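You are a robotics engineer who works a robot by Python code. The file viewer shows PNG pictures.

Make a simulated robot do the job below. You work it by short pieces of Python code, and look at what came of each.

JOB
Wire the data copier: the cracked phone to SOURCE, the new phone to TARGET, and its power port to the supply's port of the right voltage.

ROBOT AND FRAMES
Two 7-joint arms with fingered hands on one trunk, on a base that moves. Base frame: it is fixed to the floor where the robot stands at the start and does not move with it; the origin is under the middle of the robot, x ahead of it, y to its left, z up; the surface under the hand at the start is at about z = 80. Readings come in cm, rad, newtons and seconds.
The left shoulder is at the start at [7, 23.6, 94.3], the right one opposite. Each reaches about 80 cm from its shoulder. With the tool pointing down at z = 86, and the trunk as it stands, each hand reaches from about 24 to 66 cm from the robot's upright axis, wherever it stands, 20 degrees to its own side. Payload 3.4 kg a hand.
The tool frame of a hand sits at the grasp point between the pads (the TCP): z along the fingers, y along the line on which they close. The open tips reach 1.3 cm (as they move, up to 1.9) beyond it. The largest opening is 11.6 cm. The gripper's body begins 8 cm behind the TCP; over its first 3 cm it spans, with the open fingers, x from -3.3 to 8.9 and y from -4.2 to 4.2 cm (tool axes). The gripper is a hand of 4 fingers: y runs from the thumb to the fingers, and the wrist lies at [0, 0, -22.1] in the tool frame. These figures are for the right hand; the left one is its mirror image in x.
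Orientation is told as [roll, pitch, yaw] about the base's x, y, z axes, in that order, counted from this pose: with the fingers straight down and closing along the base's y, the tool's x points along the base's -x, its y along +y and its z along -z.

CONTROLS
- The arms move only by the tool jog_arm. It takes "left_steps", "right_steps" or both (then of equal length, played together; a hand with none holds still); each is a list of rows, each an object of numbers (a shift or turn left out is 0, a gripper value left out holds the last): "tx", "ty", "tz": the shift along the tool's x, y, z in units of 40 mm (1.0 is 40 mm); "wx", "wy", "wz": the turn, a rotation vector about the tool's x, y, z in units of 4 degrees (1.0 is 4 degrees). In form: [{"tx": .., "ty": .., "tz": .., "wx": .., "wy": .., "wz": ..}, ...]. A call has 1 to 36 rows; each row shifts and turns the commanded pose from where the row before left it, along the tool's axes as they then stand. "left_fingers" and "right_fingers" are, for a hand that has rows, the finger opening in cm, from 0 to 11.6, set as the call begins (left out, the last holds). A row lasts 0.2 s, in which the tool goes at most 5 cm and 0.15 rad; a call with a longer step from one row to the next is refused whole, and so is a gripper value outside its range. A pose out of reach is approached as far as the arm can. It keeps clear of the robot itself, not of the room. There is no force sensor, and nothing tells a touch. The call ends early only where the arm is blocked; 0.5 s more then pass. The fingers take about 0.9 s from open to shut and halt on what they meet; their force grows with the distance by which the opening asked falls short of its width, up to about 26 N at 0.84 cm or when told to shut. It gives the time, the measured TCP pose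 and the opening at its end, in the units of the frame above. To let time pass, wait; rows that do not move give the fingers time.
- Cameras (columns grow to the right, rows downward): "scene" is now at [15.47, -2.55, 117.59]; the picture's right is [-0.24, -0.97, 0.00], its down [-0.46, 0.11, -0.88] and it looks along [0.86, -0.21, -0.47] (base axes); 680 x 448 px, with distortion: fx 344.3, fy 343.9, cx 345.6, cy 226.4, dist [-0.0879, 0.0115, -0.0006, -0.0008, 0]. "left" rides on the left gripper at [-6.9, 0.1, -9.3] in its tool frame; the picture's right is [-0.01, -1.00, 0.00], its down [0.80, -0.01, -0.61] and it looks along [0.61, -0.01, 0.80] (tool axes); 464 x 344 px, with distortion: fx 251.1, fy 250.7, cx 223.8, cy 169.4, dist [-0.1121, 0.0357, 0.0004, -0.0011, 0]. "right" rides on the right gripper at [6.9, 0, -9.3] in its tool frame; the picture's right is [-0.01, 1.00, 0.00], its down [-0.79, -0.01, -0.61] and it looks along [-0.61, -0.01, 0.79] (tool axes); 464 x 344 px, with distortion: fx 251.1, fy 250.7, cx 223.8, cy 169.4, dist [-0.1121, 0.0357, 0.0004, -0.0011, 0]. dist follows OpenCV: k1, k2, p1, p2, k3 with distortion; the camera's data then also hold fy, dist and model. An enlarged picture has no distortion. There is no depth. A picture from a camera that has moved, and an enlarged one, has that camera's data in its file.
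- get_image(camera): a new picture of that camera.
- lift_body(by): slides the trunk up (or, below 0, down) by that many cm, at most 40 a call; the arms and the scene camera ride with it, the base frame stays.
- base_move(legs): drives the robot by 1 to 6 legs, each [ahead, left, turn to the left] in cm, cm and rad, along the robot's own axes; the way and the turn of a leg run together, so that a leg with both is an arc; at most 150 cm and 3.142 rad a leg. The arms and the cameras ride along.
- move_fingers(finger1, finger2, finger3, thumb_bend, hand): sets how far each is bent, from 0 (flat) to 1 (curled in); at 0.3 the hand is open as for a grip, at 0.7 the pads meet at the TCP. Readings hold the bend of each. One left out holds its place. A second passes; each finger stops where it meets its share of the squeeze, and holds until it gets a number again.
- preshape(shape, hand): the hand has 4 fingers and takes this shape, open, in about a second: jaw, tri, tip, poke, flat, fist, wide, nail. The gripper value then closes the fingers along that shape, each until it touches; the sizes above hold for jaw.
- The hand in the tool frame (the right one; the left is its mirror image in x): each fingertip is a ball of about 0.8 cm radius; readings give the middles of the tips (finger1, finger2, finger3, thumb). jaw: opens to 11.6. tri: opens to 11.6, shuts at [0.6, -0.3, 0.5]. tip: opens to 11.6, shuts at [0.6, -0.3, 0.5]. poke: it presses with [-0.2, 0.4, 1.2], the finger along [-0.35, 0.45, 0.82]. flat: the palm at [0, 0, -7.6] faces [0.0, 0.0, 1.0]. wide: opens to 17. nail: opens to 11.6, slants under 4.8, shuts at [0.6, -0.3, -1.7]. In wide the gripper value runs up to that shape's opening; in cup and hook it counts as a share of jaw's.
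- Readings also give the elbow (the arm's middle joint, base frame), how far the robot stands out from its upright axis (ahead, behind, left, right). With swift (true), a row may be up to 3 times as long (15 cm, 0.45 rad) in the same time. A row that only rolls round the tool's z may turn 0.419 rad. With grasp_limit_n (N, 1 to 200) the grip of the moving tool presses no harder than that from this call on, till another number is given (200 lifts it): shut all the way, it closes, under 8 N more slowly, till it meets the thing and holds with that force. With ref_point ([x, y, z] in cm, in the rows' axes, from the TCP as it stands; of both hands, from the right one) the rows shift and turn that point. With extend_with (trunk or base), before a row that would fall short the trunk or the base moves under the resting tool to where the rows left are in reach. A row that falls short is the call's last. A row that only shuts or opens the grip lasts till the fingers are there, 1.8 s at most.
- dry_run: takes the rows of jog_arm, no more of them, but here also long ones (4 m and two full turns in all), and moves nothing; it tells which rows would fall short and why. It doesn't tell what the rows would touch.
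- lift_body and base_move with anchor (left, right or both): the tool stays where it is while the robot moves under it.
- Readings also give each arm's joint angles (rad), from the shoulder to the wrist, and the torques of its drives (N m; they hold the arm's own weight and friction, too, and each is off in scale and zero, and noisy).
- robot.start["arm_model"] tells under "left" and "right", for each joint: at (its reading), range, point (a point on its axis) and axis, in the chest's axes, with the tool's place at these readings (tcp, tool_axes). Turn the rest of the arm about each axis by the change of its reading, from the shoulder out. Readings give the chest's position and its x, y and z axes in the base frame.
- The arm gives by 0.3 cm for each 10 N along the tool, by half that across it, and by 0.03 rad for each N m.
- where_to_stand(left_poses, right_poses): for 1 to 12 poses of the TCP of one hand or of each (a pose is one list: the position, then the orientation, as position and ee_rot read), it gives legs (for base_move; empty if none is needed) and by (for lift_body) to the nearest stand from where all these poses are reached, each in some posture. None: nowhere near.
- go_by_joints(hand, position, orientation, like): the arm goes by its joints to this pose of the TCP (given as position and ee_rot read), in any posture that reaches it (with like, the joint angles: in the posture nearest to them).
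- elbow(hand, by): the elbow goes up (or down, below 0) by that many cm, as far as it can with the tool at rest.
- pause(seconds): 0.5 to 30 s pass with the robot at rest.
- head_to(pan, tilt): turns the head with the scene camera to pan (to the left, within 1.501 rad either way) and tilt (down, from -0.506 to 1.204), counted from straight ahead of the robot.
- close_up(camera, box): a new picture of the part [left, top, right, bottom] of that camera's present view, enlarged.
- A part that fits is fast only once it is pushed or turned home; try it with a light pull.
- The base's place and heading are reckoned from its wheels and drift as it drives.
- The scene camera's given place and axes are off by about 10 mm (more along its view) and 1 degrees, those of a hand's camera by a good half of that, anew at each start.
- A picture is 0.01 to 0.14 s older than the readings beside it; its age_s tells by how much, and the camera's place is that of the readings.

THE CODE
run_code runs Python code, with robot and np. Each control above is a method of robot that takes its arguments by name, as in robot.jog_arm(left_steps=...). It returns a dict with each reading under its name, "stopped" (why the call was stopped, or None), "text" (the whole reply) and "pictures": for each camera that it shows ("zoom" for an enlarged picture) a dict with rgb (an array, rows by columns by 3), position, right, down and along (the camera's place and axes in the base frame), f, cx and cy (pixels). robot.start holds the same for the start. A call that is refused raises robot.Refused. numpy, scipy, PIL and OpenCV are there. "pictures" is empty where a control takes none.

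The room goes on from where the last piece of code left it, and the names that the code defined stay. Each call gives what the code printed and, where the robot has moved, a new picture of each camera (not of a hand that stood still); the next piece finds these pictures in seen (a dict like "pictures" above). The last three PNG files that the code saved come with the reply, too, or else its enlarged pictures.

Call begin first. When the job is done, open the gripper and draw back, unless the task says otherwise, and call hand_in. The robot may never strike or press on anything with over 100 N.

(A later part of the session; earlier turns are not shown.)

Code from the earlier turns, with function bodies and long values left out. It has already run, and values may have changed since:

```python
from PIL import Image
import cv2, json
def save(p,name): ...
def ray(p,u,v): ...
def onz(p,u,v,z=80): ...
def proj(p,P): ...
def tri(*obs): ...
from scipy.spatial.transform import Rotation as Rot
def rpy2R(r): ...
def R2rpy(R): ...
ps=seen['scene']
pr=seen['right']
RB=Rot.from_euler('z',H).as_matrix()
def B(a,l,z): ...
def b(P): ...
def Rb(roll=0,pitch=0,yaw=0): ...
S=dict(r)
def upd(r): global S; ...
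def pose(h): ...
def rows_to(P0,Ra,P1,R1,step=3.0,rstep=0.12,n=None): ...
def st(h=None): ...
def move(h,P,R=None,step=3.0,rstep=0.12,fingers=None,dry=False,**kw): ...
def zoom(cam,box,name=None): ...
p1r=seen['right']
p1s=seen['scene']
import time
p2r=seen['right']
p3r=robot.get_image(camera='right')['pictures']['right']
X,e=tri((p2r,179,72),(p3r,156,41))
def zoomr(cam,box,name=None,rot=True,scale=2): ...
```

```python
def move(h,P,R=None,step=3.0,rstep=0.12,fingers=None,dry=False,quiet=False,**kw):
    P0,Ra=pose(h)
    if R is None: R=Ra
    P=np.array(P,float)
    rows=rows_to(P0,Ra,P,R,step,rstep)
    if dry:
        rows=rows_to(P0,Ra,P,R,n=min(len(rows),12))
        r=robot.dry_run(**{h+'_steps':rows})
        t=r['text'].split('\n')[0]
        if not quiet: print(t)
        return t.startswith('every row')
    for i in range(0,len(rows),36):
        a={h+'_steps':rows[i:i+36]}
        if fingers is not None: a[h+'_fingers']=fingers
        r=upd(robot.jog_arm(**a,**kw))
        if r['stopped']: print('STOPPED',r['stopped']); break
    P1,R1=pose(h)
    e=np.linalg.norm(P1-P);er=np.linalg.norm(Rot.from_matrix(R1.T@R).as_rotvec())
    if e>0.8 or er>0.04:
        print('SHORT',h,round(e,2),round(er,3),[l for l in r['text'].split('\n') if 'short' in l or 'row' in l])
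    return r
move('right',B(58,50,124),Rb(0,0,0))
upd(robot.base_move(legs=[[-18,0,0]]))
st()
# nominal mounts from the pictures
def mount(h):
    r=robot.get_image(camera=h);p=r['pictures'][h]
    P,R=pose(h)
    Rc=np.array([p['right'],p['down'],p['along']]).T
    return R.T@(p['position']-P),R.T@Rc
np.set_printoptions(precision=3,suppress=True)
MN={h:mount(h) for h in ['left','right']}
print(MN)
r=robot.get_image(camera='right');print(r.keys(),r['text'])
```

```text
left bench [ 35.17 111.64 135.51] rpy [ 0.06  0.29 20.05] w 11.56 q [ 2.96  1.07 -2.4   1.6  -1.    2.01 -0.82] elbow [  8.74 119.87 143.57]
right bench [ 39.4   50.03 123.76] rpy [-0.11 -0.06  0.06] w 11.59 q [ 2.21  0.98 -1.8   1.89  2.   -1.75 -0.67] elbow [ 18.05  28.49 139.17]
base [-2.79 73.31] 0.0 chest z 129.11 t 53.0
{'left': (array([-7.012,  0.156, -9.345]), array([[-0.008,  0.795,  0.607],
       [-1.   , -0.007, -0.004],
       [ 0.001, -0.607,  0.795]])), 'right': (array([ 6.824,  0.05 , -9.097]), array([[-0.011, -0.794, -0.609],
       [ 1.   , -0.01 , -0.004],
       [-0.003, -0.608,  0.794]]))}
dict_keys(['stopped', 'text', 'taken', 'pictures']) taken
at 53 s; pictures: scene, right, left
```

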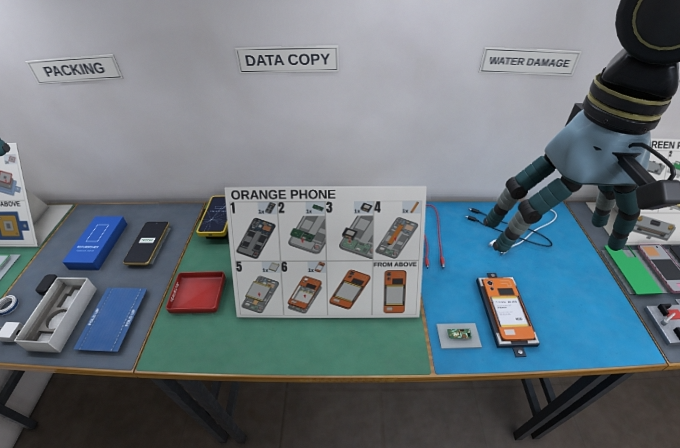

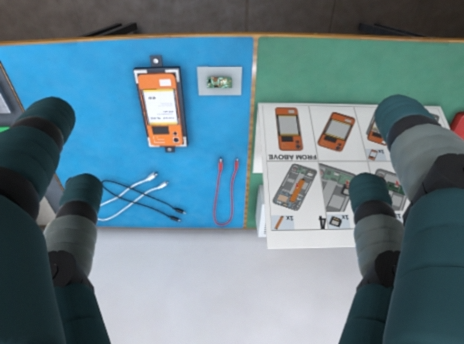

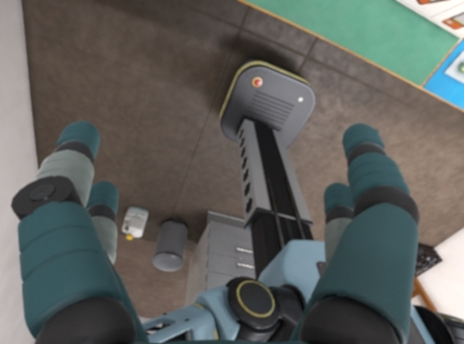

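```python
def lookat(h,C,T,roll=0,upv=np.array([0,0,1.])):
    # camera at C looking at T (base); roll=0: picture upside down (hand above camera)
    al=(T-C)/np.linalg.norm(T-C)
    dn=upv-al*(upv@al);dn/=np.linalg.norm(dn)
    dn=Rot.from_rotvec(al*np.radians(roll)).apply(dn)
    rt=np.cross(dn,al)
    Rc=np.array([rt,dn,al]).T
    t,Rm=MN[h]
    U,_,Vt=np.linalg.svd(Rm);Rm=U@Vt
    R=Rc@Rm.T
    return C-R@t,R
CAL=[]
def snap(h):
    p=robot.get_image(camera=h)['pictures'][h]
    p['tcp']=pose(h) if h!='scene' else None
    p['cam']=h
    p['head']=S['head pan, tilt'];p['chest']=(np.array(S['chest position']),np.array(S['chest axes']))
    return p
upd(robot.lift_body(by=-12))
def calpose(h,az,el,d,roll,T):
    dirv=RB@np.array([-np.cos(np.radians(el))*np.cos(np.radians(az)),np.cos(np.radians(el))*np.sin(np.radians(az)),np.sin(np.radians(el))])
    return lookat(h,T+d*dirv,T,roll)
T=B(62,70,94)
plan=[(-40,45,38,0),(-40,45,38,45),(-30,25,34,20),(-20,20,32,-25),(-10,45,32,-50),(-10,60,34,0),(-45,60,36,60),(-60,35,36,30),(-50,20,36,-10),(10,40,32,-20),(10,40,32,30)]
for pl in plan:
    P,R=calpose('right',*pl,T)
    ok=move('right',P,R,dry=True,quiet=True)
    print(pl,b(P),np.degrees(R2rpy(RB.T@R)),b(P-22*R[:,2]),ok)
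    if ok:
        move('right',P,R); upd(robot.pause(seconds=0.5)); CAL.append(snap('right'))
def sheet(ps,name,cols=3):
    ims=[p['rgb'] if isinstance(p,dict) else p for p in ps]
    h=max(i.shape[0] for i in ims);w=max(i.shape[1] for i in ims)
    rows=(len(ims)+cols-1)//cols
    out=np.zeros((rows*h,cols*w,3),np.uint8)
    for k,i in enumerate(ims): out[k//cols*h:k//cols*h+i.shape[0],k%cols*w:k%cols*w+i.shape[1]]=i
    Image.fromarray(out).save(name)
sheet(CAL,'a.png',4)
for p in CAL:
    P,R=p['tcp'];Rc=np.array([p['right'],p['down'],p['along']]).T
    print(R.T@(p['position']-P),Rot.from_matrix(MN['right'][1].T@R.T@Rc).as_rotvec()*1000)
```

```text
(-40, 45, 38, 0) [ 47.513  57.839 112.744] [-0.241 -7.518 40.609] [ 45.268  56.036 134.555] True
(-40, 45, 38, 45) [ 47.476  57.92  112.767] [29.873  1.618  6.368] [ 49.226  47.089 131.837] True
(-30, 25, 34, 20) [ 44.179  59.754 103.46 ] [ 19.534 -24.955  13.237] [ 37.348  50.591 122.258] True
(-20, 20, 32, -25) [ 43.768  63.307 100.955] [-27.144 -27.613  42.907] [ 30.289  64.481 118.302] True
(-10, 45, 32, -50) [ 47.6    67.365 108.534] [-33.012   4.319  48.052] [ 39.614  76.41  126.93 ] True
(-10, 60, 34, 0) [ 50.756  68.013 113.537] [-0.082  7.481 10.609] [ 53.565  68.572 135.35 ] True
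(-45, 60, 36, 60) [ 53.181  61.326 115.297] [27.312 18.906 -1.122] [ 59.316  51.109 133.79 ] True
(-60, 35, 36, 30) [ 51.833  52.504 108.04 ] [ 24.507 -12.605  36.597] [ 53.766  42.573 127.575] True
(-50, 20, 36, -10) [ 47.117  52.224 102.313] [-11.59  -31.634  60.022] [ 37.64   44.642 120.662] True
(10, 40, 32, -20) [ 46.359  72.713 107.174] [-15.715 -10.214   6.608] [ 41.943  78.199 128.016] True
(10, 40, 32, 30) [ 46.38   72.812 107.179] [ 22.503  -8.009 -33.044] [ 39.415  67.298 127.305] True
[ 7.07   0.189 -9.221] [-0.583 -2.12  -0.503]
[ 6.78   0.    -9.156] [ 0.656 -0.067  0.837]
[ 6.875  0.079 -9.237] [ 2.436 -3.994 -3.442]
[ 6.84   0.091 -9.169] [-1.047  0.499 -4.025]
[ 6.833  0.039 -9.142] [ 1.904 -1.294 -1.89 ]
[ 6.866  0.131 -9.399] [-0.542  0.431 -2.675]
[ 6.834  0.098 -9.206] [ 1.676 -0.063  0.739]
[ 6.963  0.095 -9.422] [ 1.34   2.494 -1.103]
[ 6.837  0.068 -9.151] [ 2.918 -0.311 -2.427]
[ 6.918  0.091 -9.169] [ 4.938 -0.621 -2.07 ]
[ 6.93   0.151 -9.148] [ 1.051 -1.202 -2.699]
at 84 s; pictures: scene, right, left, a.png
```

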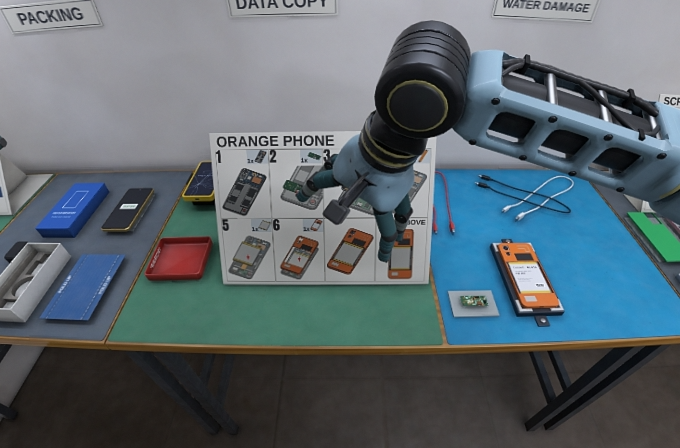

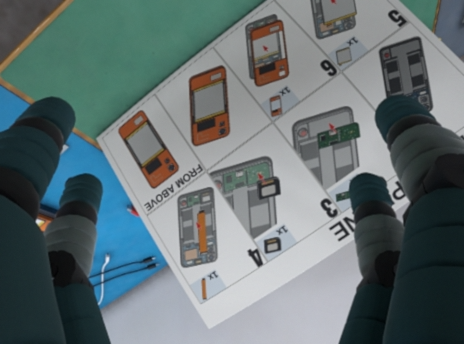

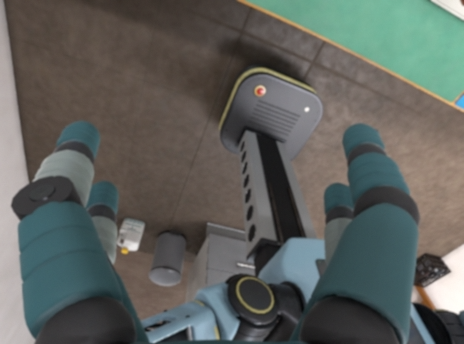

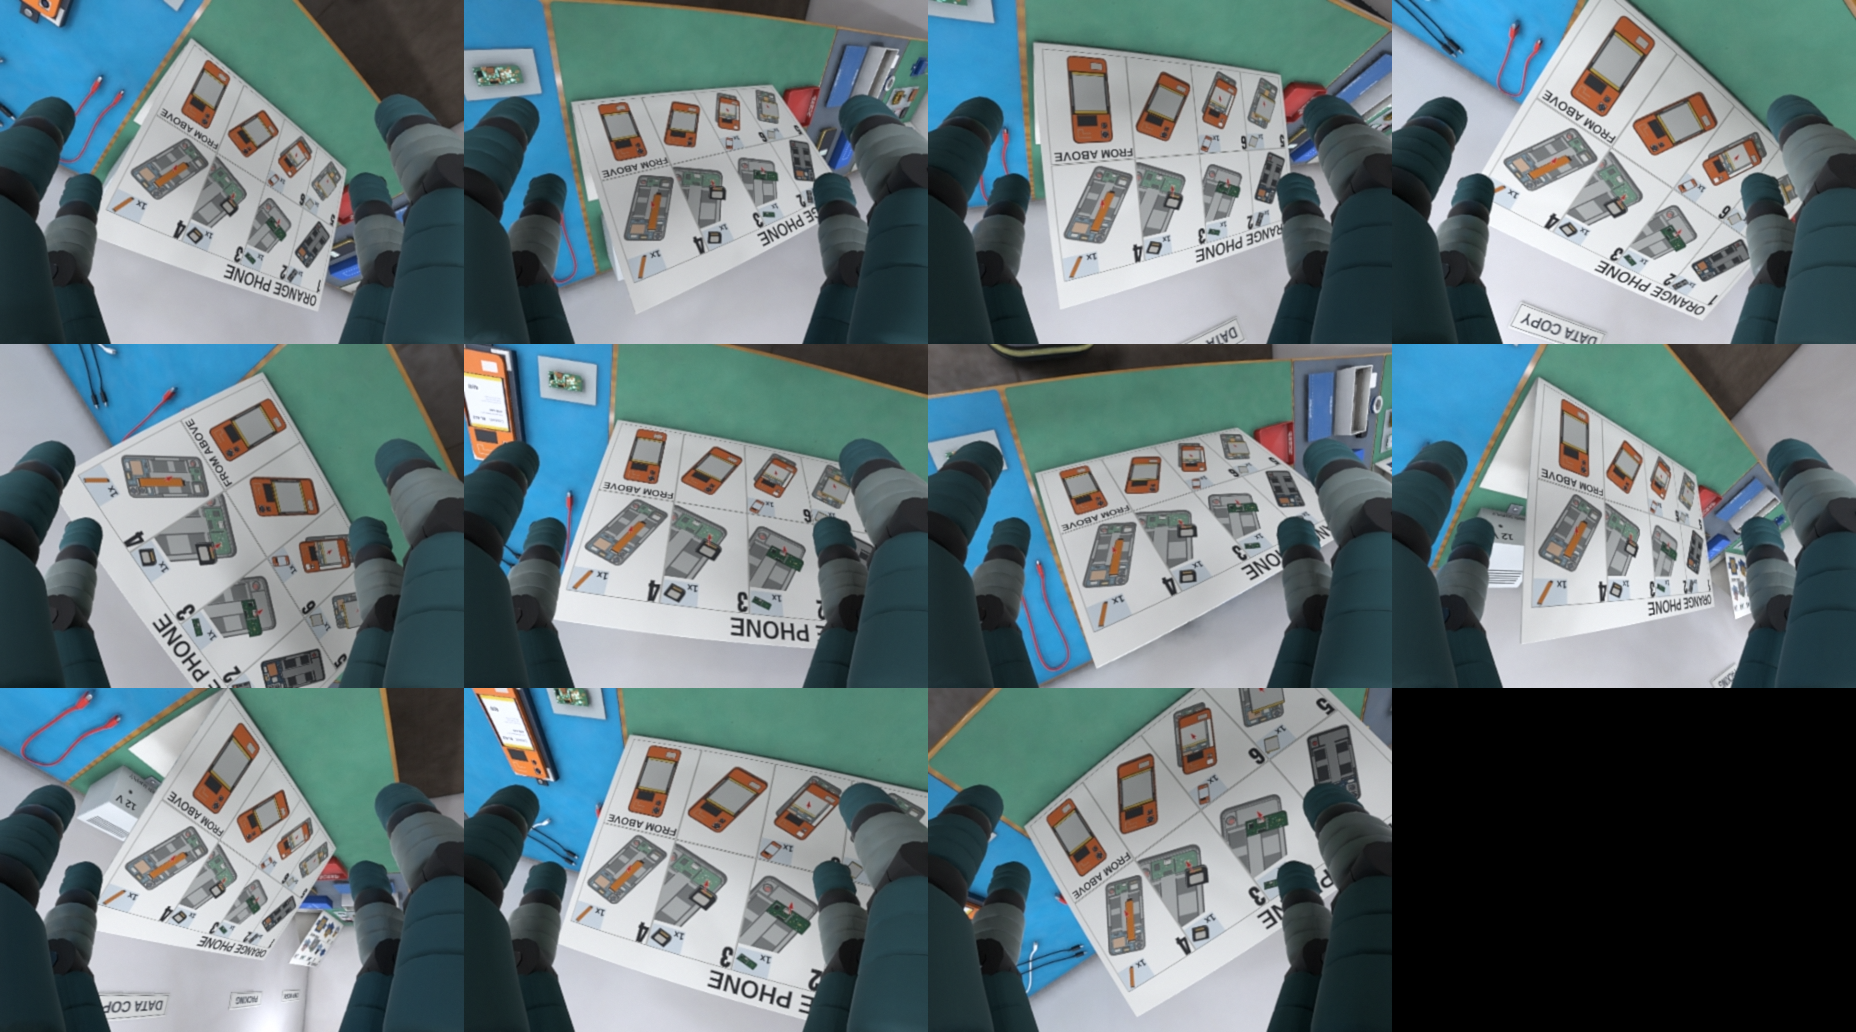

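```python
move('right',B(36,36,118),Rb(0,0,0))
for pan,tilt in [(0,0.7),(0.4,0.5),(-0.4,0.6),(0.1,0.95),(0,0.4)]:
    upd(robot.head_to(pan=pan,tilt=tilt)); upd(robot.pause(seconds=0.5)); CAL.append(snap('scene'))
upd(robot.head_to(pan=0,tilt=0.7))
move('left',B(38,104,116),Rb(0,0,90))
move('left',B(40,100,116),Rb(0,0,150))
st()
T=B(62,86,94)
for pl in plan:
    pl=(-pl[0],pl[1],pl[2],-pl[3])
    P,R=calpose('left',*pl,T)
    ok=move('left',P,R,dry=True,quiet=True)
    print(pl,b(P),np.degrees(R2rpy(RB.T@R)),b(P-22*R[:,2]),ok)
    if ok:
        move('left',P,R); upd(robot.pause(seconds=0.5)); CAL.append(snap('left'))
sheet([p for p in CAL if p['cam']=='left'],'a.png',4)
st()
```

```text
left bench [ 40.063  99.933 115.94 ] rpy [ -0.115   0.115 149.943] w 11.56 q [ 2.574  0.922 -2.168  1.745 -0.988  1.73   1.74 ] elbow [ 15.119 117.014 131.65 ]
right bench [ 35.714  35.97  117.99 ] rpy [-0.115 -0.229 -0.286] w 11.59 q [ 2.562  1.237 -1.993  1.754  1.976 -2.019 -1.03 ] elbow [ 11.167  24.578 125.98 ]
base [-2.823 73.308] 0.0 chest z 116.87 t 103.7
(40, 45, 38, 0) [ 47.763  98.094 112.537] [ -0.139   7.616 139.542] [ 45.509  99.945 134.343] True
(40, 45, 38, -45) [ 47.668  98.037 112.502] [ 29.95   -1.608 173.812] [ 49.384 108.899 131.556] True
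(30, 25, 34, -20) [ 44.471  96.203 103.31 ] [ 19.696  24.997 166.956] [ 37.618 105.402 122.083] True
(20, 20, 32, 25) [ 44.095  92.671 100.908] [-27.015  27.769 137.194] [ 30.606  91.545 118.25 ] True
(10, 45, 32, 50) [ 47.893  88.64  108.381] [-32.936  -4.154 132.02 ] [ 39.903  79.639 126.797] True
(10, 60, 34, 0) [ 50.945  88.064 113.276] [ -0.02   -7.383 169.543] [ 53.723  87.544 135.094] True
(45, 60, 36, -60) [ 53.29   94.666 114.985] [  27.333  -18.888 -178.69 ] [ 59.384 104.91  133.476] False
(60, 35, 36, -30) [ 52.04  103.346 107.829] [ 24.628  12.632 143.585] [ 53.963 113.32  127.344] True
(50, 20, 36, 10) [ 47.393 103.608 102.242] [-11.43   31.76  120.128] [ 37.925 111.237 120.576] True
(-10, 40, 32, 20) [ 46.613  83.43  107.016] [-15.612  10.349 173.512] [ 42.162  77.977 127.86 ] True
(-10, 40, 32, -30) [ 46.573  83.328 106.949] [  22.61     8.042 -146.777] [ 39.562  88.847 127.058] True
left bench [ 46.924  83.181 107.07 ] rpy [  22.746    8.251 -146.792] w 11.56 q [ 2.608  0.518 -2.464  1.925 -0.887  0.763  3.016] elbow [ 18.618 108.861 136.96 ]
right bench [ 35.674  35.96  118.   ] rpy [ 0.    -0.229 -0.286] w 11.59 q [ 2.562  1.236 -1.991  1.749  1.977 -2.021 -1.03 ] elbow [ 11.143  24.644 126.04 ]
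base [-2.814 73.312] 0.0 chest z 116.81 t 129.3
at 129 s; pictures: scene, right, left, a.png
```

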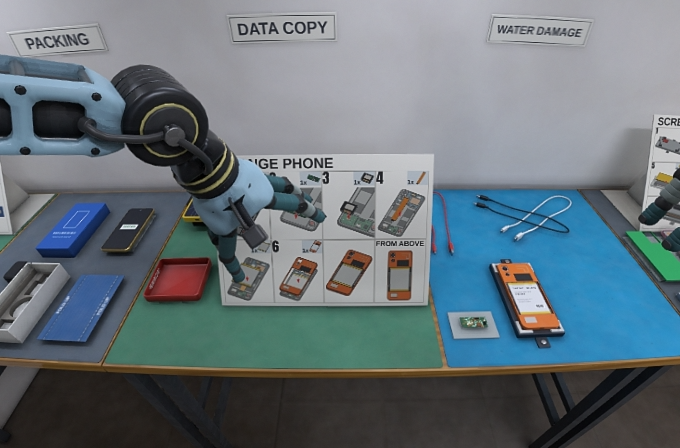

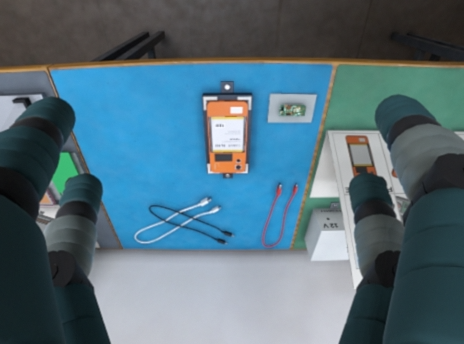

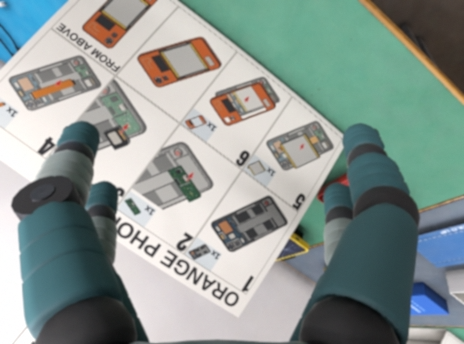

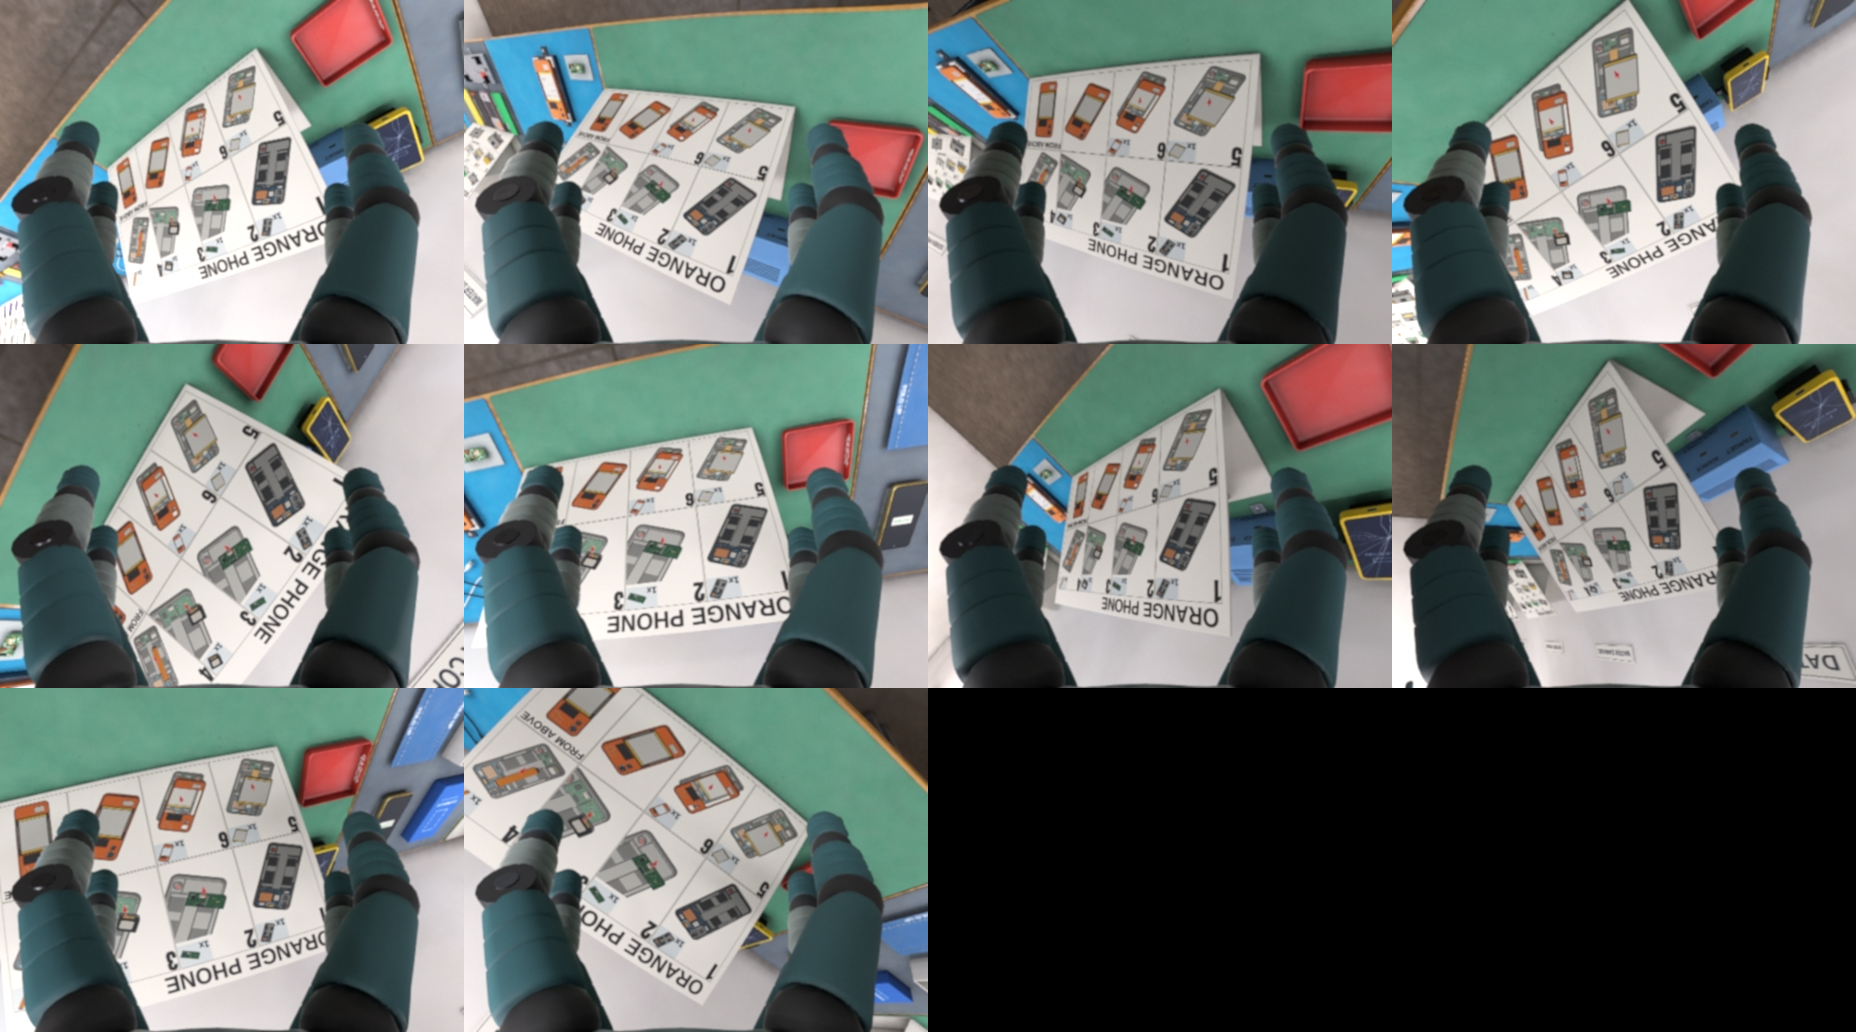

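```python
from scipy.optimize import least_squares
def KD(p):
    K=np.array([[p['f'],0,p['cx']],[0,p.get('fy',p['f']),p['cy']],[0,0,1.]])
    d=p.get('dist',None)
    return K,(np.zeros(5) if d is None else np.array(d,float))
def camR(p):
    R=np.array([p['right'],p['down'],p['along']]).T
    U,_,Vt=np.linalg.svd(R);return U@Vt
def projN(p,X,C=None,R=None):
    if C is None: C=np.array(p['position']);R=camR(p)
    c=(np.asarray(X,float).reshape(-1,3)-C)@R
    K,d=KD(p)
    x=c[:,0]/c[:,2];y=c[:,1]/c[:,2];r2=x*x+y*y
    f=1+d[0]*r2+d[1]*r2*r2+d[4]*r2**3
    xd=x*f+2*d[2]*x*y+d[3]*(r2+2*x*x);yd=y*f+d[2]*(r2+2*y*y)+2*d[3]*x*y
    return np.c_[K[0,0]*xd+K[0,2],K[1,1]*yd+K[1,2]]
O=B(68.8,99.3,108);ex=B(0,-1,0);ey=B(55.5-68.8,0,80-108);ey/=np.linalg.norm(ey)
res=12;W=int(46*res);Hh=int(34*res)
gx,gy=np.meshgrid(np.arange(W)/res-1.5,np.arange(Hh)/res-1.5)
G=O+gx[...,None]*ex+gy[...,None]*ey
def rect(p):
    uv=projN(p,G).reshape(Hh,W,2).astype(np.float32)
    return cv2.remap(p['rgb'],uv[...,0],uv[...,1],cv2.INTER_CUBIC),uv
RE=[rect(p) for p in CAL]
sift=cv2.SIFT_create(contrastThreshold=0.02)
gr=[cv2.cvtColor(r_[0],cv2.COLOR_RGB2GRAY) for r_ in RE]
ref=11
print([p['cam'] for p in CAL])
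k0,d0=sift.detectAndCompute(gr[ref],None)
HS=[]
for g in gr:
    k,d=sift.detectAndCompute(g,None)
    m=[a for a,b_ in cv2.BFMatcher().knnMatch(d0,d,k=2) if a.distance<0.85*b_.distance]
    A=np.float32([k0[a.queryIdx].pt for a in m]);Bq=np.float32([k[a.trainIdx].pt for a in m])
    ok=np.linalg.norm(A-Bq,axis=1)<60
    Hm,inl=cv2.findHomography(A[ok],Bq[ok],cv2.RANSAC,2.5)
    HS.append(Hm);print(inl.sum(),end=' ')
AL=[cv2.warpPerspective(r_[0],Hm,(W,Hh),flags=cv2.INTER_CUBIC|cv2.WARP_INVERSE_MAP) for r_,Hm in zip(RE,HS)]
sheet([cv2.resize(a,None,fx=.5,fy=.5) for a in AL],'a.png',6)
```

```text
['right', 'right', 'right', 'right', 'right', 'right', 'right', 'right', 'right', 'right', 'right', 'scene', 'scene', 'scene', 'scene', 'scene', 'left', 'left', 'left', 'left', 'left', 'left', 'left', 'left', 'left', 'left']
318 271 348 384 413 323 258 209 222 342 394 1933 567 537 618 617 190 191 250 275 298 236 152 162 298 345
at 129 s; pictures: a.png
```

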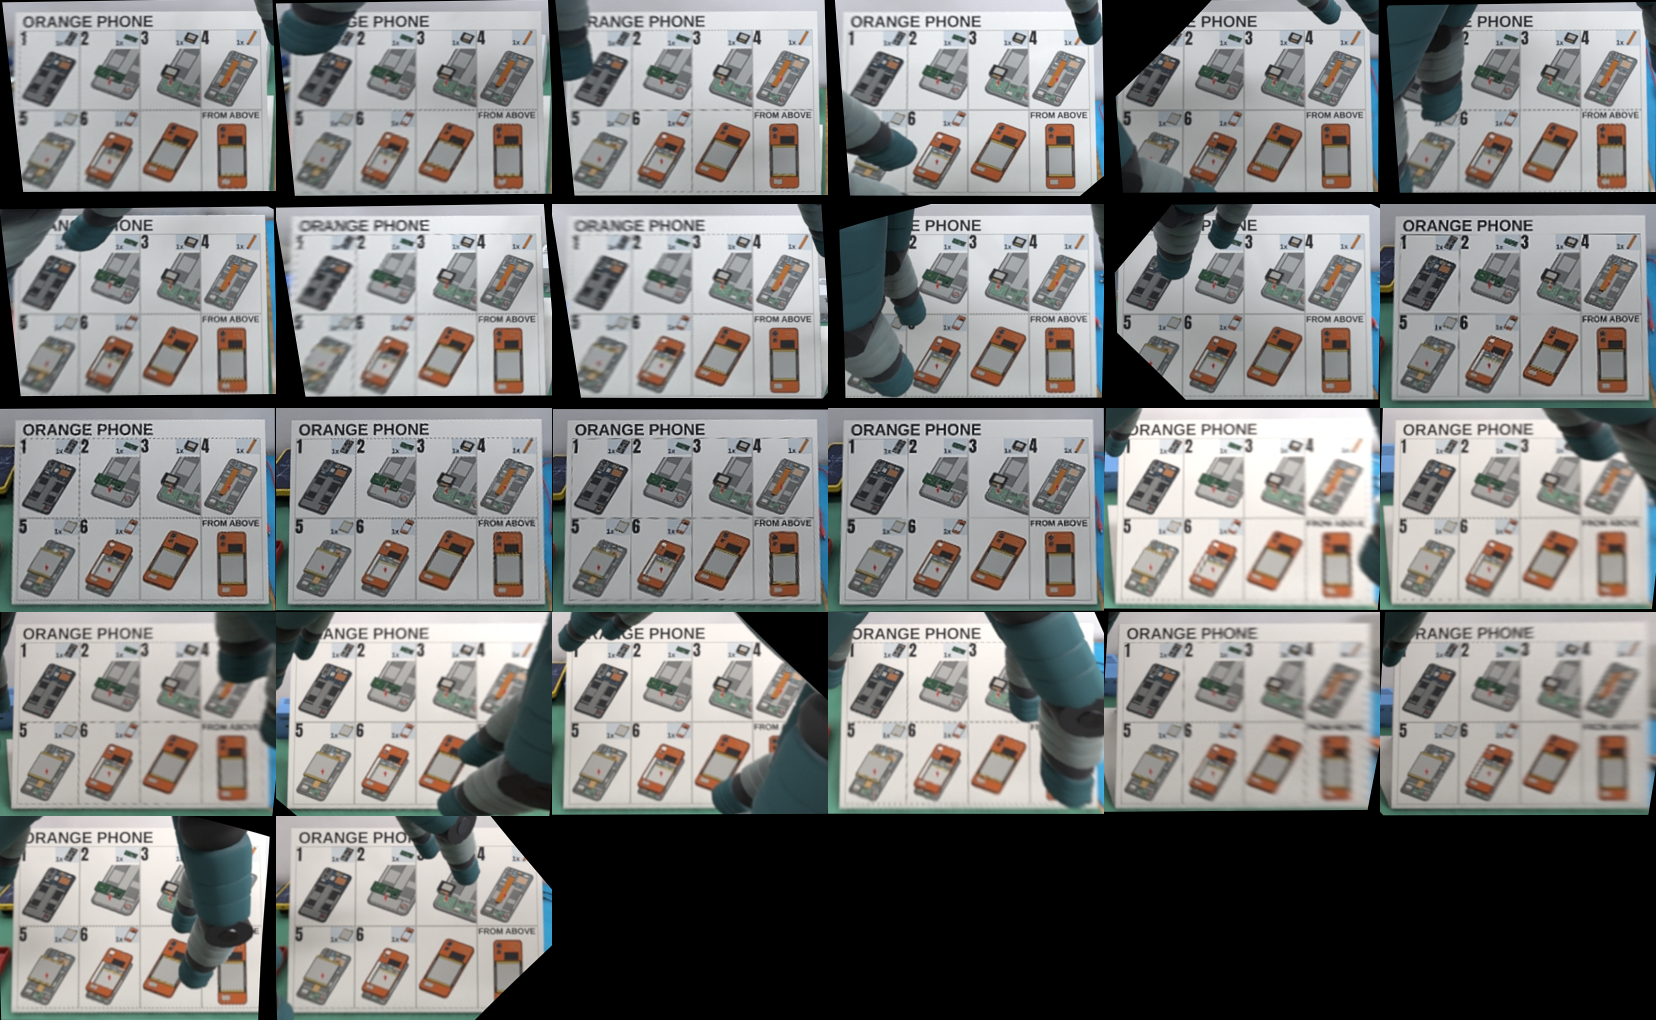

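```python
AG=[cv2.GaussianBlur(cv2.cvtColor(a,cv2.COLOR_RGB2GRAY),(0,0),1.2).astype(np.float32) for a in AL]
mask=np.zeros((Hh,W),np.uint8);mask[35:365,45:505]=1
pts=cv2.goodFeaturesToTrack(cv2.GaussianBlur(AG[ref],(0,0),1.5),80,0.03,26,mask=mask,blockSize=15)[:,0].astype(int)
OBS=[]
hw=16;sr=5
for i,g in enumerate(AG):
    for j,(x,y) in enumerate(pts):
        t=AG[ref][y-hw:y+hw+1,x-hw:x+hw+1];s=g[y-hw-sr:y+hw+sr+1,x-hw-sr:x+hw+sr+1]
        m=cv2.matchTemplate(s,t,cv2.TM_CCOEFF_NORMED)
        yy,xx=np.unravel_index(m.argmax(),m.shape)
        if m.max()<0.88 or xx in(0,2*sr) or yy in (0,2*sr): continue
        dx=0.5*(m[yy,xx-1]-m[yy,xx+1])/(m[yy,xx-1]-2*m[yy,xx]+m[yy,xx+1]);dy=0.5*(m[yy-1,xx]-m[yy+1,xx])/(m[yy-1,xx]-2*m[yy,xx]+m[yy+1,xx])
        q=HS[i]@np.array([x+xx-sr+dx,y+yy-sr+dy,1]);q=q[:2]/q[2]
        X=O+(q[0]/res-1.5)*ex+(q[1]/res-1.5)*ey
        OBS.append((i,j,*projN(CAL[i],X)[0]))
OBS=np.array(OBS);print(len(pts),len(OBS))
X0=O+(pts[:,:1]/res-1.5)*ex+(pts[:,1:]/res-1.5)*ey
ci={'right':0,'left':1,'scene':2}
II=OBS[:,0].astype(int);JJ=OBS[:,1].astype(int)
from scipy.sparse import lil_matrix
def BA(sp=0.05,sr_=0.001,free_f=False):
    n=len(CAL);m=len(X0)
    def f(x):
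        cm=x[:18].reshape(3,6);ff=x[18:21];pv=x[21:21+6*n].reshape(n,6);X=x[21+6*n:].reshape(m,3)
        out=np.zeros((len(OBS),2))
        for i,p in enumerate(CAL):
            c=cm[ci[p['cam']]];R=camR(p)
            C=np.array(p['position'])+R@c[:3]+pv[i,:3];R=Rot.from_rotvec(pv[i,3:]).as_matrix()@R@Rot.from_rotvec(c[3:]).as_matrix()
            k=II==i
            uv=projN(p,X[JJ[k]],C,R);c0=np.array([p['cx'],p['cy']])
            out[k]=(uv-c0)*(1+ff[ci[p['cam']]])+c0-OBS[k,2:]
        return np.r_[out.ravel()/0.2,(pv/np.array([sp]*3+[sr_]*3)).ravel(),ff/(0.05 if free_f else 1e-5),(cm/np.array([1.5]*3+[0.03]*3)).ravel()]
    x=np.r_[np.zeros(21+6*n),X0.ravel()]
    s=least_squares(f,x,loss='soft_l1',x_scale='jac',max_nfev=25)
    x=s.x
    print('rms px',np.sqrt(np.mean((s.fun[:2*len(OBS)]*0.2)**2)),'cost',s.cost)
    cm=x[:18].reshape(3,6);print(np.c_[cm[:,:3],np.degrees(cm[:,3:])],x[18:21])
    pv=x[21:21+6*n].reshape(n,6);print('pose dev',pv[:,:3].std(0),pv[:,3:].std(0)*1000)
    return cm,pv,x[21+6*n:].reshape(m,3),s
t0=time.time()
cm,pv,XB,s=BA();print(time.time()-t0)
```

```text
78 1757
rms px 0.07948610288652211 cost 277.2577892832404
[[-0.076  0.3    1.619  0.387 -0.403 -0.182]
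 [ 0.091 -0.387 -0.818 -0.244 -0.074 -0.049]
 [ 0.378 -0.532  0.502 -0.713 -0.531  0.16 ]] [0. 0. 0.]
pose dev [0.062 0.052 0.065] [0.621 0.717 0.87 ]
68.66359639167786
at 129 s; pictures: none, as the robot has not moved
```

```python
cm,pv,XB,s=BA(sp=0.1,sr_=0.002)
for h in ['right','left']:
    A=[];D=[]
    for i,p in enumerate(CAL):
        if p['cam']!=h: continue
        c=cm[ci[h]];R=camR(p)
        C=np.array(p['position'])+R@c[:3]+pv[i,:3];Rt=Rot.from_rotvec(pv[i,3:]).as_matrix()@R@Rot.from_rotvec(c[3:]).as_matrix()
        P,Rh=p['tcp']
        A.append(np.r_[Rh.T@(C-P),Rot.from_matrix(MN[h][1].T@Rh.T@Rt).as_rotvec()*1000])
        D.append(np.r_[pv[i,:3],pv[i,3:]*1000])
    A=np.array(A);D=np.array(D)
    print(h,'vs tcp reading: mean',A.mean(0),'std',A.std(0));print(' vs cam pose',D.std(0));print(D)
print(pv[11:16,:3],pv[11:16,3:]*1000)
```

```text
rms px 0.07782825967529594 cost 230.0609883520007
[[ 0.014  0.276  1.69   0.368 -0.37  -0.209]
 [ 0.142 -0.487 -0.785 -0.265 -0.033 -0.022]
 [ 0.349 -0.545  0.606 -0.808 -0.587  0.142]] [ 0. -0.  0.]
pose dev [0.055 0.053 0.057] [0.512 0.785 0.883]
right vs tcp reading: mean [ 5.64   0.089 -8.038  7.81  -7.12  -5.408] std [0.05  0.036 0.048 1.146 1.347 1.348]
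 vs cam pose [0.059 0.048 0.077 0.497 0.819 1.1  ]
[[ 0.113 -0.081  0.04   0.199  0.11   1.465]
 [-0.032  0.043  0.103  0.31  -0.091  1.188]
 [ 0.026 -0.008  0.062  0.968 -0.273  0.112]
 [ 0.025 -0.04  -0.021  0.367  1.413 -2.52 ]
 [-0.04   0.034  0.016 -0.048 -0.345  1.411]
 [-0.057 -0.016 -0.154 -0.389  1.315 -0.673]
 [-0.016  0.007  0.009  0.283 -0.794 -0.769]
 [ 0.044  0.057 -0.149 -0.44   0.046 -0.178]
 [-0.119 -0.112  0.025  0.365 -1.617 -0.178]
 [ 0.039 -0.02  -0.022 -0.95  -0.392 -0.555]
 [ 0.022 -0.019  0.043  0.376  0.238  0.121]]
left vs tcp reading: mean [-7.79  -0.176 -9.596 -4.164  0.861 -0.282] std [0.076 0.061 0.043 1.014 1.347 1.005]
 vs cam pose [0.063 0.066 0.041 0.621 0.91  0.797]
[[ 0.033 -0.036 -0.059 -0.596  0.175 -0.109]
 [ 0.022 -0.025 -0.005  1.391 -1.528  0.88 ]
 [ 0.09   0.054  0.018 -0.549 -0.54   0.173]
 [ 0.089  0.013 -0.019  0.312  1.733  0.453]
 [-0.079  0.024 -0.02   0.439  0.36   0.898]
 [-0.064 -0.002 -0.006 -0.422  0.578 -0.505]
 [ 0.036  0.076  0.1    0.501 -1.26   1.252]
 [-0.084 -0.069 -0.01  -0.706  0.299 -0.312]
 [-0.048 -0.076 -0.02  -0.215  0.136 -0.959]
 [-0.026  0.152 -0.044 -0.048  0.704 -1.309]]
[[ 0.009  0.011  0.011]
 [ 0.04  -0.02   0.006]
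 [-0.024  0.021 -0.   ]
 [ 0.    -0.    -0.007]
 [ 0.002 -0.012  0.024]] [[-0.02   0.197 -0.09 ]
 [-0.2    0.132  0.437]
 [ 0.345 -0.492 -0.525]
 [-0.169 -0.101  0.289]
 [ 0.185 -0.06   0.014]]
at 129 s; pictures: none, as the robot has not moved
```

```python
NOM={}
for h in ['right','left']:
    ps_=[p for p in CAL if p['cam']==h]
    NOM[h]=(np.mean([p['tcp'][1].T@(p['position']-p['tcp'][0]) for p in ps_],0),Rot.from_matrix([p['tcp'][1].T@camR(p) for p in ps_]).mean().as_matrix())
print(NOM)
def fuse(p):
    t,Rm=NOM[p['cam']]
    R2=camR(p)@Rm.T;P2=np.array(p['position'])-R2@t
    P1,R1=p['tcp']
    if np.linalg.norm(P1-P2)>0.6: 
        print('pose readings differ',P1-P2); return P2,R2
    return (P1+P2)/2,Rot.from_matrix([R1,R2]).mean().as_matrix()
def setcam(p,C,R):
    q=dict(p);q['position']=C;q['right'],q['down'],q['along']=R.T;return q
CAL0=CAL
CAL=[]
for p in CAL0:
    if p['cam']=='scene': CAL.append(p);continue
    P,R=fuse(p);t,Rm=NOM[p['cam']]
    CAL.append(setcam(p,P+R@t,R@Rm))
cm,pv,XB,s=BA(sp=0.05,sr_=0.0009)
CM={h:cm[ci[h]].copy() for h in ci}
MT={h:(NOM[h][0]+NOM[h][1]@CM[h][:3],NOM[h][1]@Rot.from_rotvec(CM[h][3:]).as_matrix()) for h in NOM}
print(MT)
def fix(p,cam,tcp=None):
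    q=dict(p);q['cam']=cam
    if cam=='scene':
        R=camR(p);c=CM[cam]
        return setcam(q,np.array(p['position'])+R@c[:3],R@Rot.from_rotvec(c[3:]).as_matrix())
    q['tcp']=tcp if tcp is not None else pose(cam)
    P,R=fuse(q);q['tcp']=(P,R)
    return setcam(q,P+R@MT[cam][0],R@MT[cam][1])
def pic(cam): return fix(robot.get_image(camera=cam)['pictures'][cam],cam)
def zoom(cam,box): return fix(robot.close_up(camera=cam,box=[int(round(x)) for x in box])['pictures']['zoom'],cam)
MN=MT
XBb=XB@RB
u,sv,vt=np.linalg.svd(XBb-XBb.mean(0));print(XBb.mean(0),vt,sv)
import pickle
pickle.dump(dict(NOM=NOM,CM=CM,MT=MT),open('cal.pkl','wb'))
```

```text
{'right': (array([ 6.886,  0.094, -9.22 ]), array([[-0.009, -0.794, -0.607],
       [ 1.   , -0.008, -0.005],
       [-0.001, -0.607,  0.794]])), 'left': (array([-6.928, -0.037, -9.263]), array([[-0.009,  0.795,  0.607],
       [-1.   , -0.007, -0.005],
       [ 0.   , -0.607,  0.795]]))}
rms px 0.08542060476266898 cost 441.4631673953563
[[-0.097  0.162  1.131 -0.006 -0.362 -0.152]
 [-0.012 -0.138 -1.005 -0.35  -0.041  0.217]
 [ 0.146 -0.142 -0.007 -0.139 -0.107  0.257]] [ 0. -0. -0.]
pose dev [0.151 0.115 0.099] [2.317 0.814 2.041]
{'right': (array([ 6.071, -0.01 , -8.42 ]), array([[-0.011, -0.794, -0.607],
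       [ 1.   , -0.006, -0.011],
       [ 0.005, -0.607,  0.794]])), 'left': (array([-7.647, -0.019, -9.978]), array([[-0.005,  0.791,  0.612],
       [-1.   , -0.003, -0.004],
       [-0.002, -0.612,  0.791]]))}
[62.462 78.855 94.638] [[-0.05  -0.995 -0.086]
 [-0.494  0.1   -0.864]
 [ 0.868 -0.001 -0.496]] [102.044  70.311   0.085]
at 129 s; pictures: none, as the robot has not moved
```

```python
TP=[]
for i,p in enumerate(CAL):
    c=cm[ci[p['cam']]];R=camR(p)
    TP.append((np.array(p['position'])+R@c[:3]+pv[i,:3],Rot.from_rotvec(pv[i,3:]).as_matrix()@R@Rot.from_rotvec(c[3:]).as_matrix()))
# polish structure: alternate PnP / triangulation is slow, use GN with sparse jac
n=len(CAL);m=len(XB)
def f1(x):
    pv_=x[:6*n].reshape(n,6);X=x[6*n:].reshape(m,3);out=np.zeros((len(OBS),2))
    for i,p in enumerate(CAL):
        k=II==i
        out[k]=projN(p,X[JJ[k]],TP[i][0]+pv_[i,:3],Rot.from_rotvec(pv_[i,3:]).as_matrix()@TP[i][1])-OBS[k,2:]
    return out.ravel()
x=np.r_[np.zeros(6*n),XB.ravel()]
for it in range(4):
    r0=f1(x);w=1/np.sqrt(1+(r0/0.2)**2)
    J=np.array([(f1(x+1e-5*e)-r0)/1e-5 for e in np.eye(len(x))]).T
    x=x-np.linalg.solve((J*w[:,None]).T@J+1e-3*np.eye(len(x)),(J*w[:,None]).T@r0)
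    print(np.sqrt(np.mean(f1(x)**2)))
pv_=x[:6*n].reshape(n,6);XB=x[6*n:].reshape(m,3)
TP=[(TP[i][0]+pv_[i,:3],Rot.from_rotvec(pv_[i,3:]).as_matrix()@TP[i][1]) for i in range(n)]
Xc=XB.mean(0)
def f2(x):
    Rg=Rot.from_rotvec(x[3:6]).as_matrix();c=x[7:].reshape(3,6);out=[]
    for i,p in enumerate(CAL):
        C=Xc+x[:3]+(1+x[6])*Rg@(TP[i][0]-Xc);Rt=Rg@TP[i][1]
        k=c[ci[p['cam']]];R=camR(p)
        out.append(np.r_[(np.array(p['position'])+R@k[:3]-C)/0.05,Rot.from_matrix(R@Rot.from_rotvec(k[3:]).as_matrix()@Rt.T).as_rotvec()/0.0009])
    return np.r_[np.ravel(out),(c/np.array([1.]*3+[0.02]*3)).ravel()]
s2=least_squares(f2,np.zeros(25));x=s2.x
sd=np.sqrt(np.diag(np.linalg.inv(s2.jac.T@s2.jac)))
cm=x[7:].reshape(3,6);print(np.c_[cm[:,:3],np.degrees(cm[:,3:])]);print(sd[7:].reshape(3,6),x[:7]);print(s2.fun[:6*n].reshape(n,6).std(0))
XB=Xc+x[:3]+(1+x[6])*(XB-Xc)@Rot.from_rotvec(x[3:6]).as_matrix().T
CM={h:cm[ci[h]].copy() for h in ci}
MT={h:(NOM[h][0]+NOM[h][1]@CM[h][:3],NOM[h][1]@Rot.from_rotvec(CM[h][3:]).as_matrix()) for h in NOM};MN=MT
print(MT)
XBb=XB@RB
u,sv,vt=np.linalg.svd(XBb-XBb.mean(0));print(XBb.mean(0),vt[2],sv)
pickle.dump(dict(NOM=NOM,CM=CM,MT=MT),open('cal.pkl','wb'))
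# check against the fingertips
out=[]
for h in ['right','left']:
    p=pic(h);P,R=p['tcp'];im=cv2.resize(p['rgb'],None,fx=2,fy=2,interpolation=cv2.INTER_CUBIC)
    for ft in S[h+'_fingertips']:
        c=P+R@np.array(ft);d=c-p['position'];d/=np.linalg.norm(d);e1=np.cross(d,[0,0,1]);e1/=np.linalg.norm(e1);e2=np.cross(d,e1)
        uv=projN(p,[c+0.8*(np.cos(a)*e1+np.sin(a)*e2) for a in np.linspace(0,6.28,30)])
        cv2.polylines(im,[np.int32((uv+.5)*2)],True,(255,0,0),1)
    out.append(im)
sheet(out,'a.png',2)
```

```text
0.07757468814070824
0.07750513649659577
0.07750305702403407
0.07750276887614453
[[ 0.016  0.259  1.704  0.375 -0.367 -0.225]
 [ 0.119 -0.499 -0.777 -0.266 -0.024 -0.038]
 [ 0.353 -0.534  0.635 -0.813 -0.591  0.136]]
[[0.024 0.024 0.042 0.    0.    0.   ]
 [0.026 0.026 0.044 0.    0.    0.   ]
 [0.033 0.035 0.065 0.001 0.001 0.001]] [ 0.076  0.26  -0.382  0.003  0.007  0.005 -0.005]
[0.859 0.918 0.806 0.714 0.85  0.958]
{'right': (array([ 5.645,  0.099, -8.024]), array([[-0.01 , -0.798, -0.602],
       [ 1.   , -0.004, -0.011],
       [ 0.006, -0.602,  0.798]])), 'left': (array([-7.797, -0.149, -9.578]), array([[-0.009,  0.792,  0.61 ],
       [-1.   , -0.008, -0.005],
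       [ 0.001, -0.61 ,  0.792]]))}
[62.413 79.119 94.263] [-0.866 -0.     0.5  ] [101.525  69.975   0.076]
at 129 s; pictures: a.png
```

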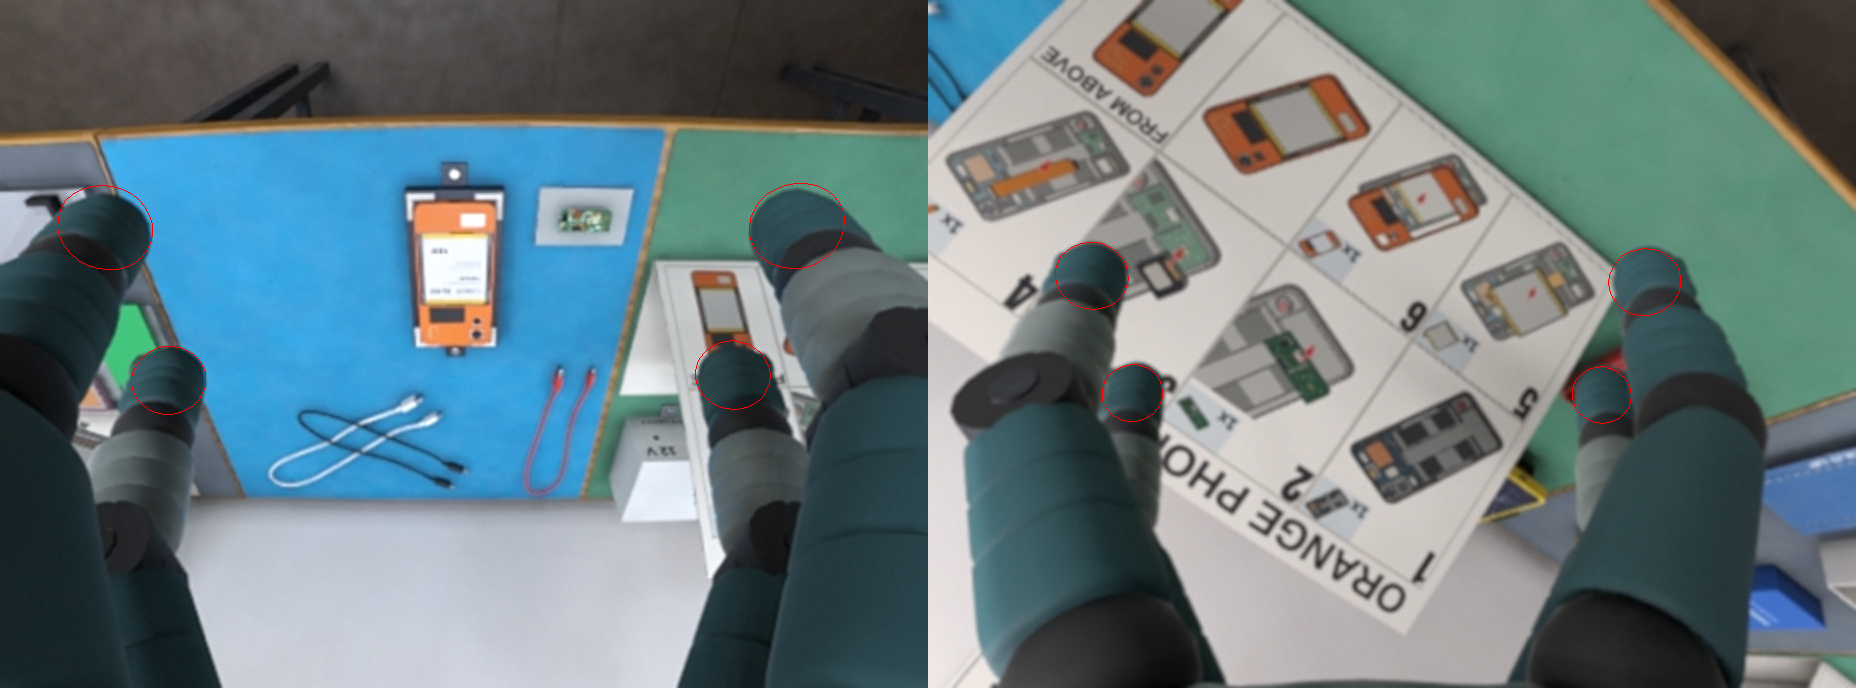

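```python
move('left',B(38,104,118),Rb(0,0,150))
move('left',B(34,112,120),Rb(0,0,60))
upd(robot.lift_body(by=8))
upd(robot.pause(seconds=0.5))
ref_s=pic('scene');ref_r=pic('right')
def up(im,s): return cv2.resize(np.ascontiguousarray(im),None,fx=s,fy=s,interpolation=cv2.INTER_CUBIC)
ref_z=zoom('scene',[130,130,590,400])
Image.fromarray(up(ref_z['rgb'],2)).save('a.png')
st()
```

```text
left bench [ 33.934 111.806 128.1  ] rpy [ 0.115 -0.286 60.161] w 11.56 q [ 2.929  1.19  -2.36   1.728 -1.075  2.014 -0.058] elbow [  8.793 121.607 136.2  ]
right bench [ 35.666  36.103 125.98 ] rpy [-0.115 -0.229 -0.286] w 11.59 q [ 2.587  1.229 -2.021  1.747  1.984 -2.012 -1.033] elbow [ 10.63   24.608 134.03 ]
base [-2.823 73.308] 0.0 chest z 124.78 t 137.3
at 137 s; pictures: scene, right, left, a.png
```

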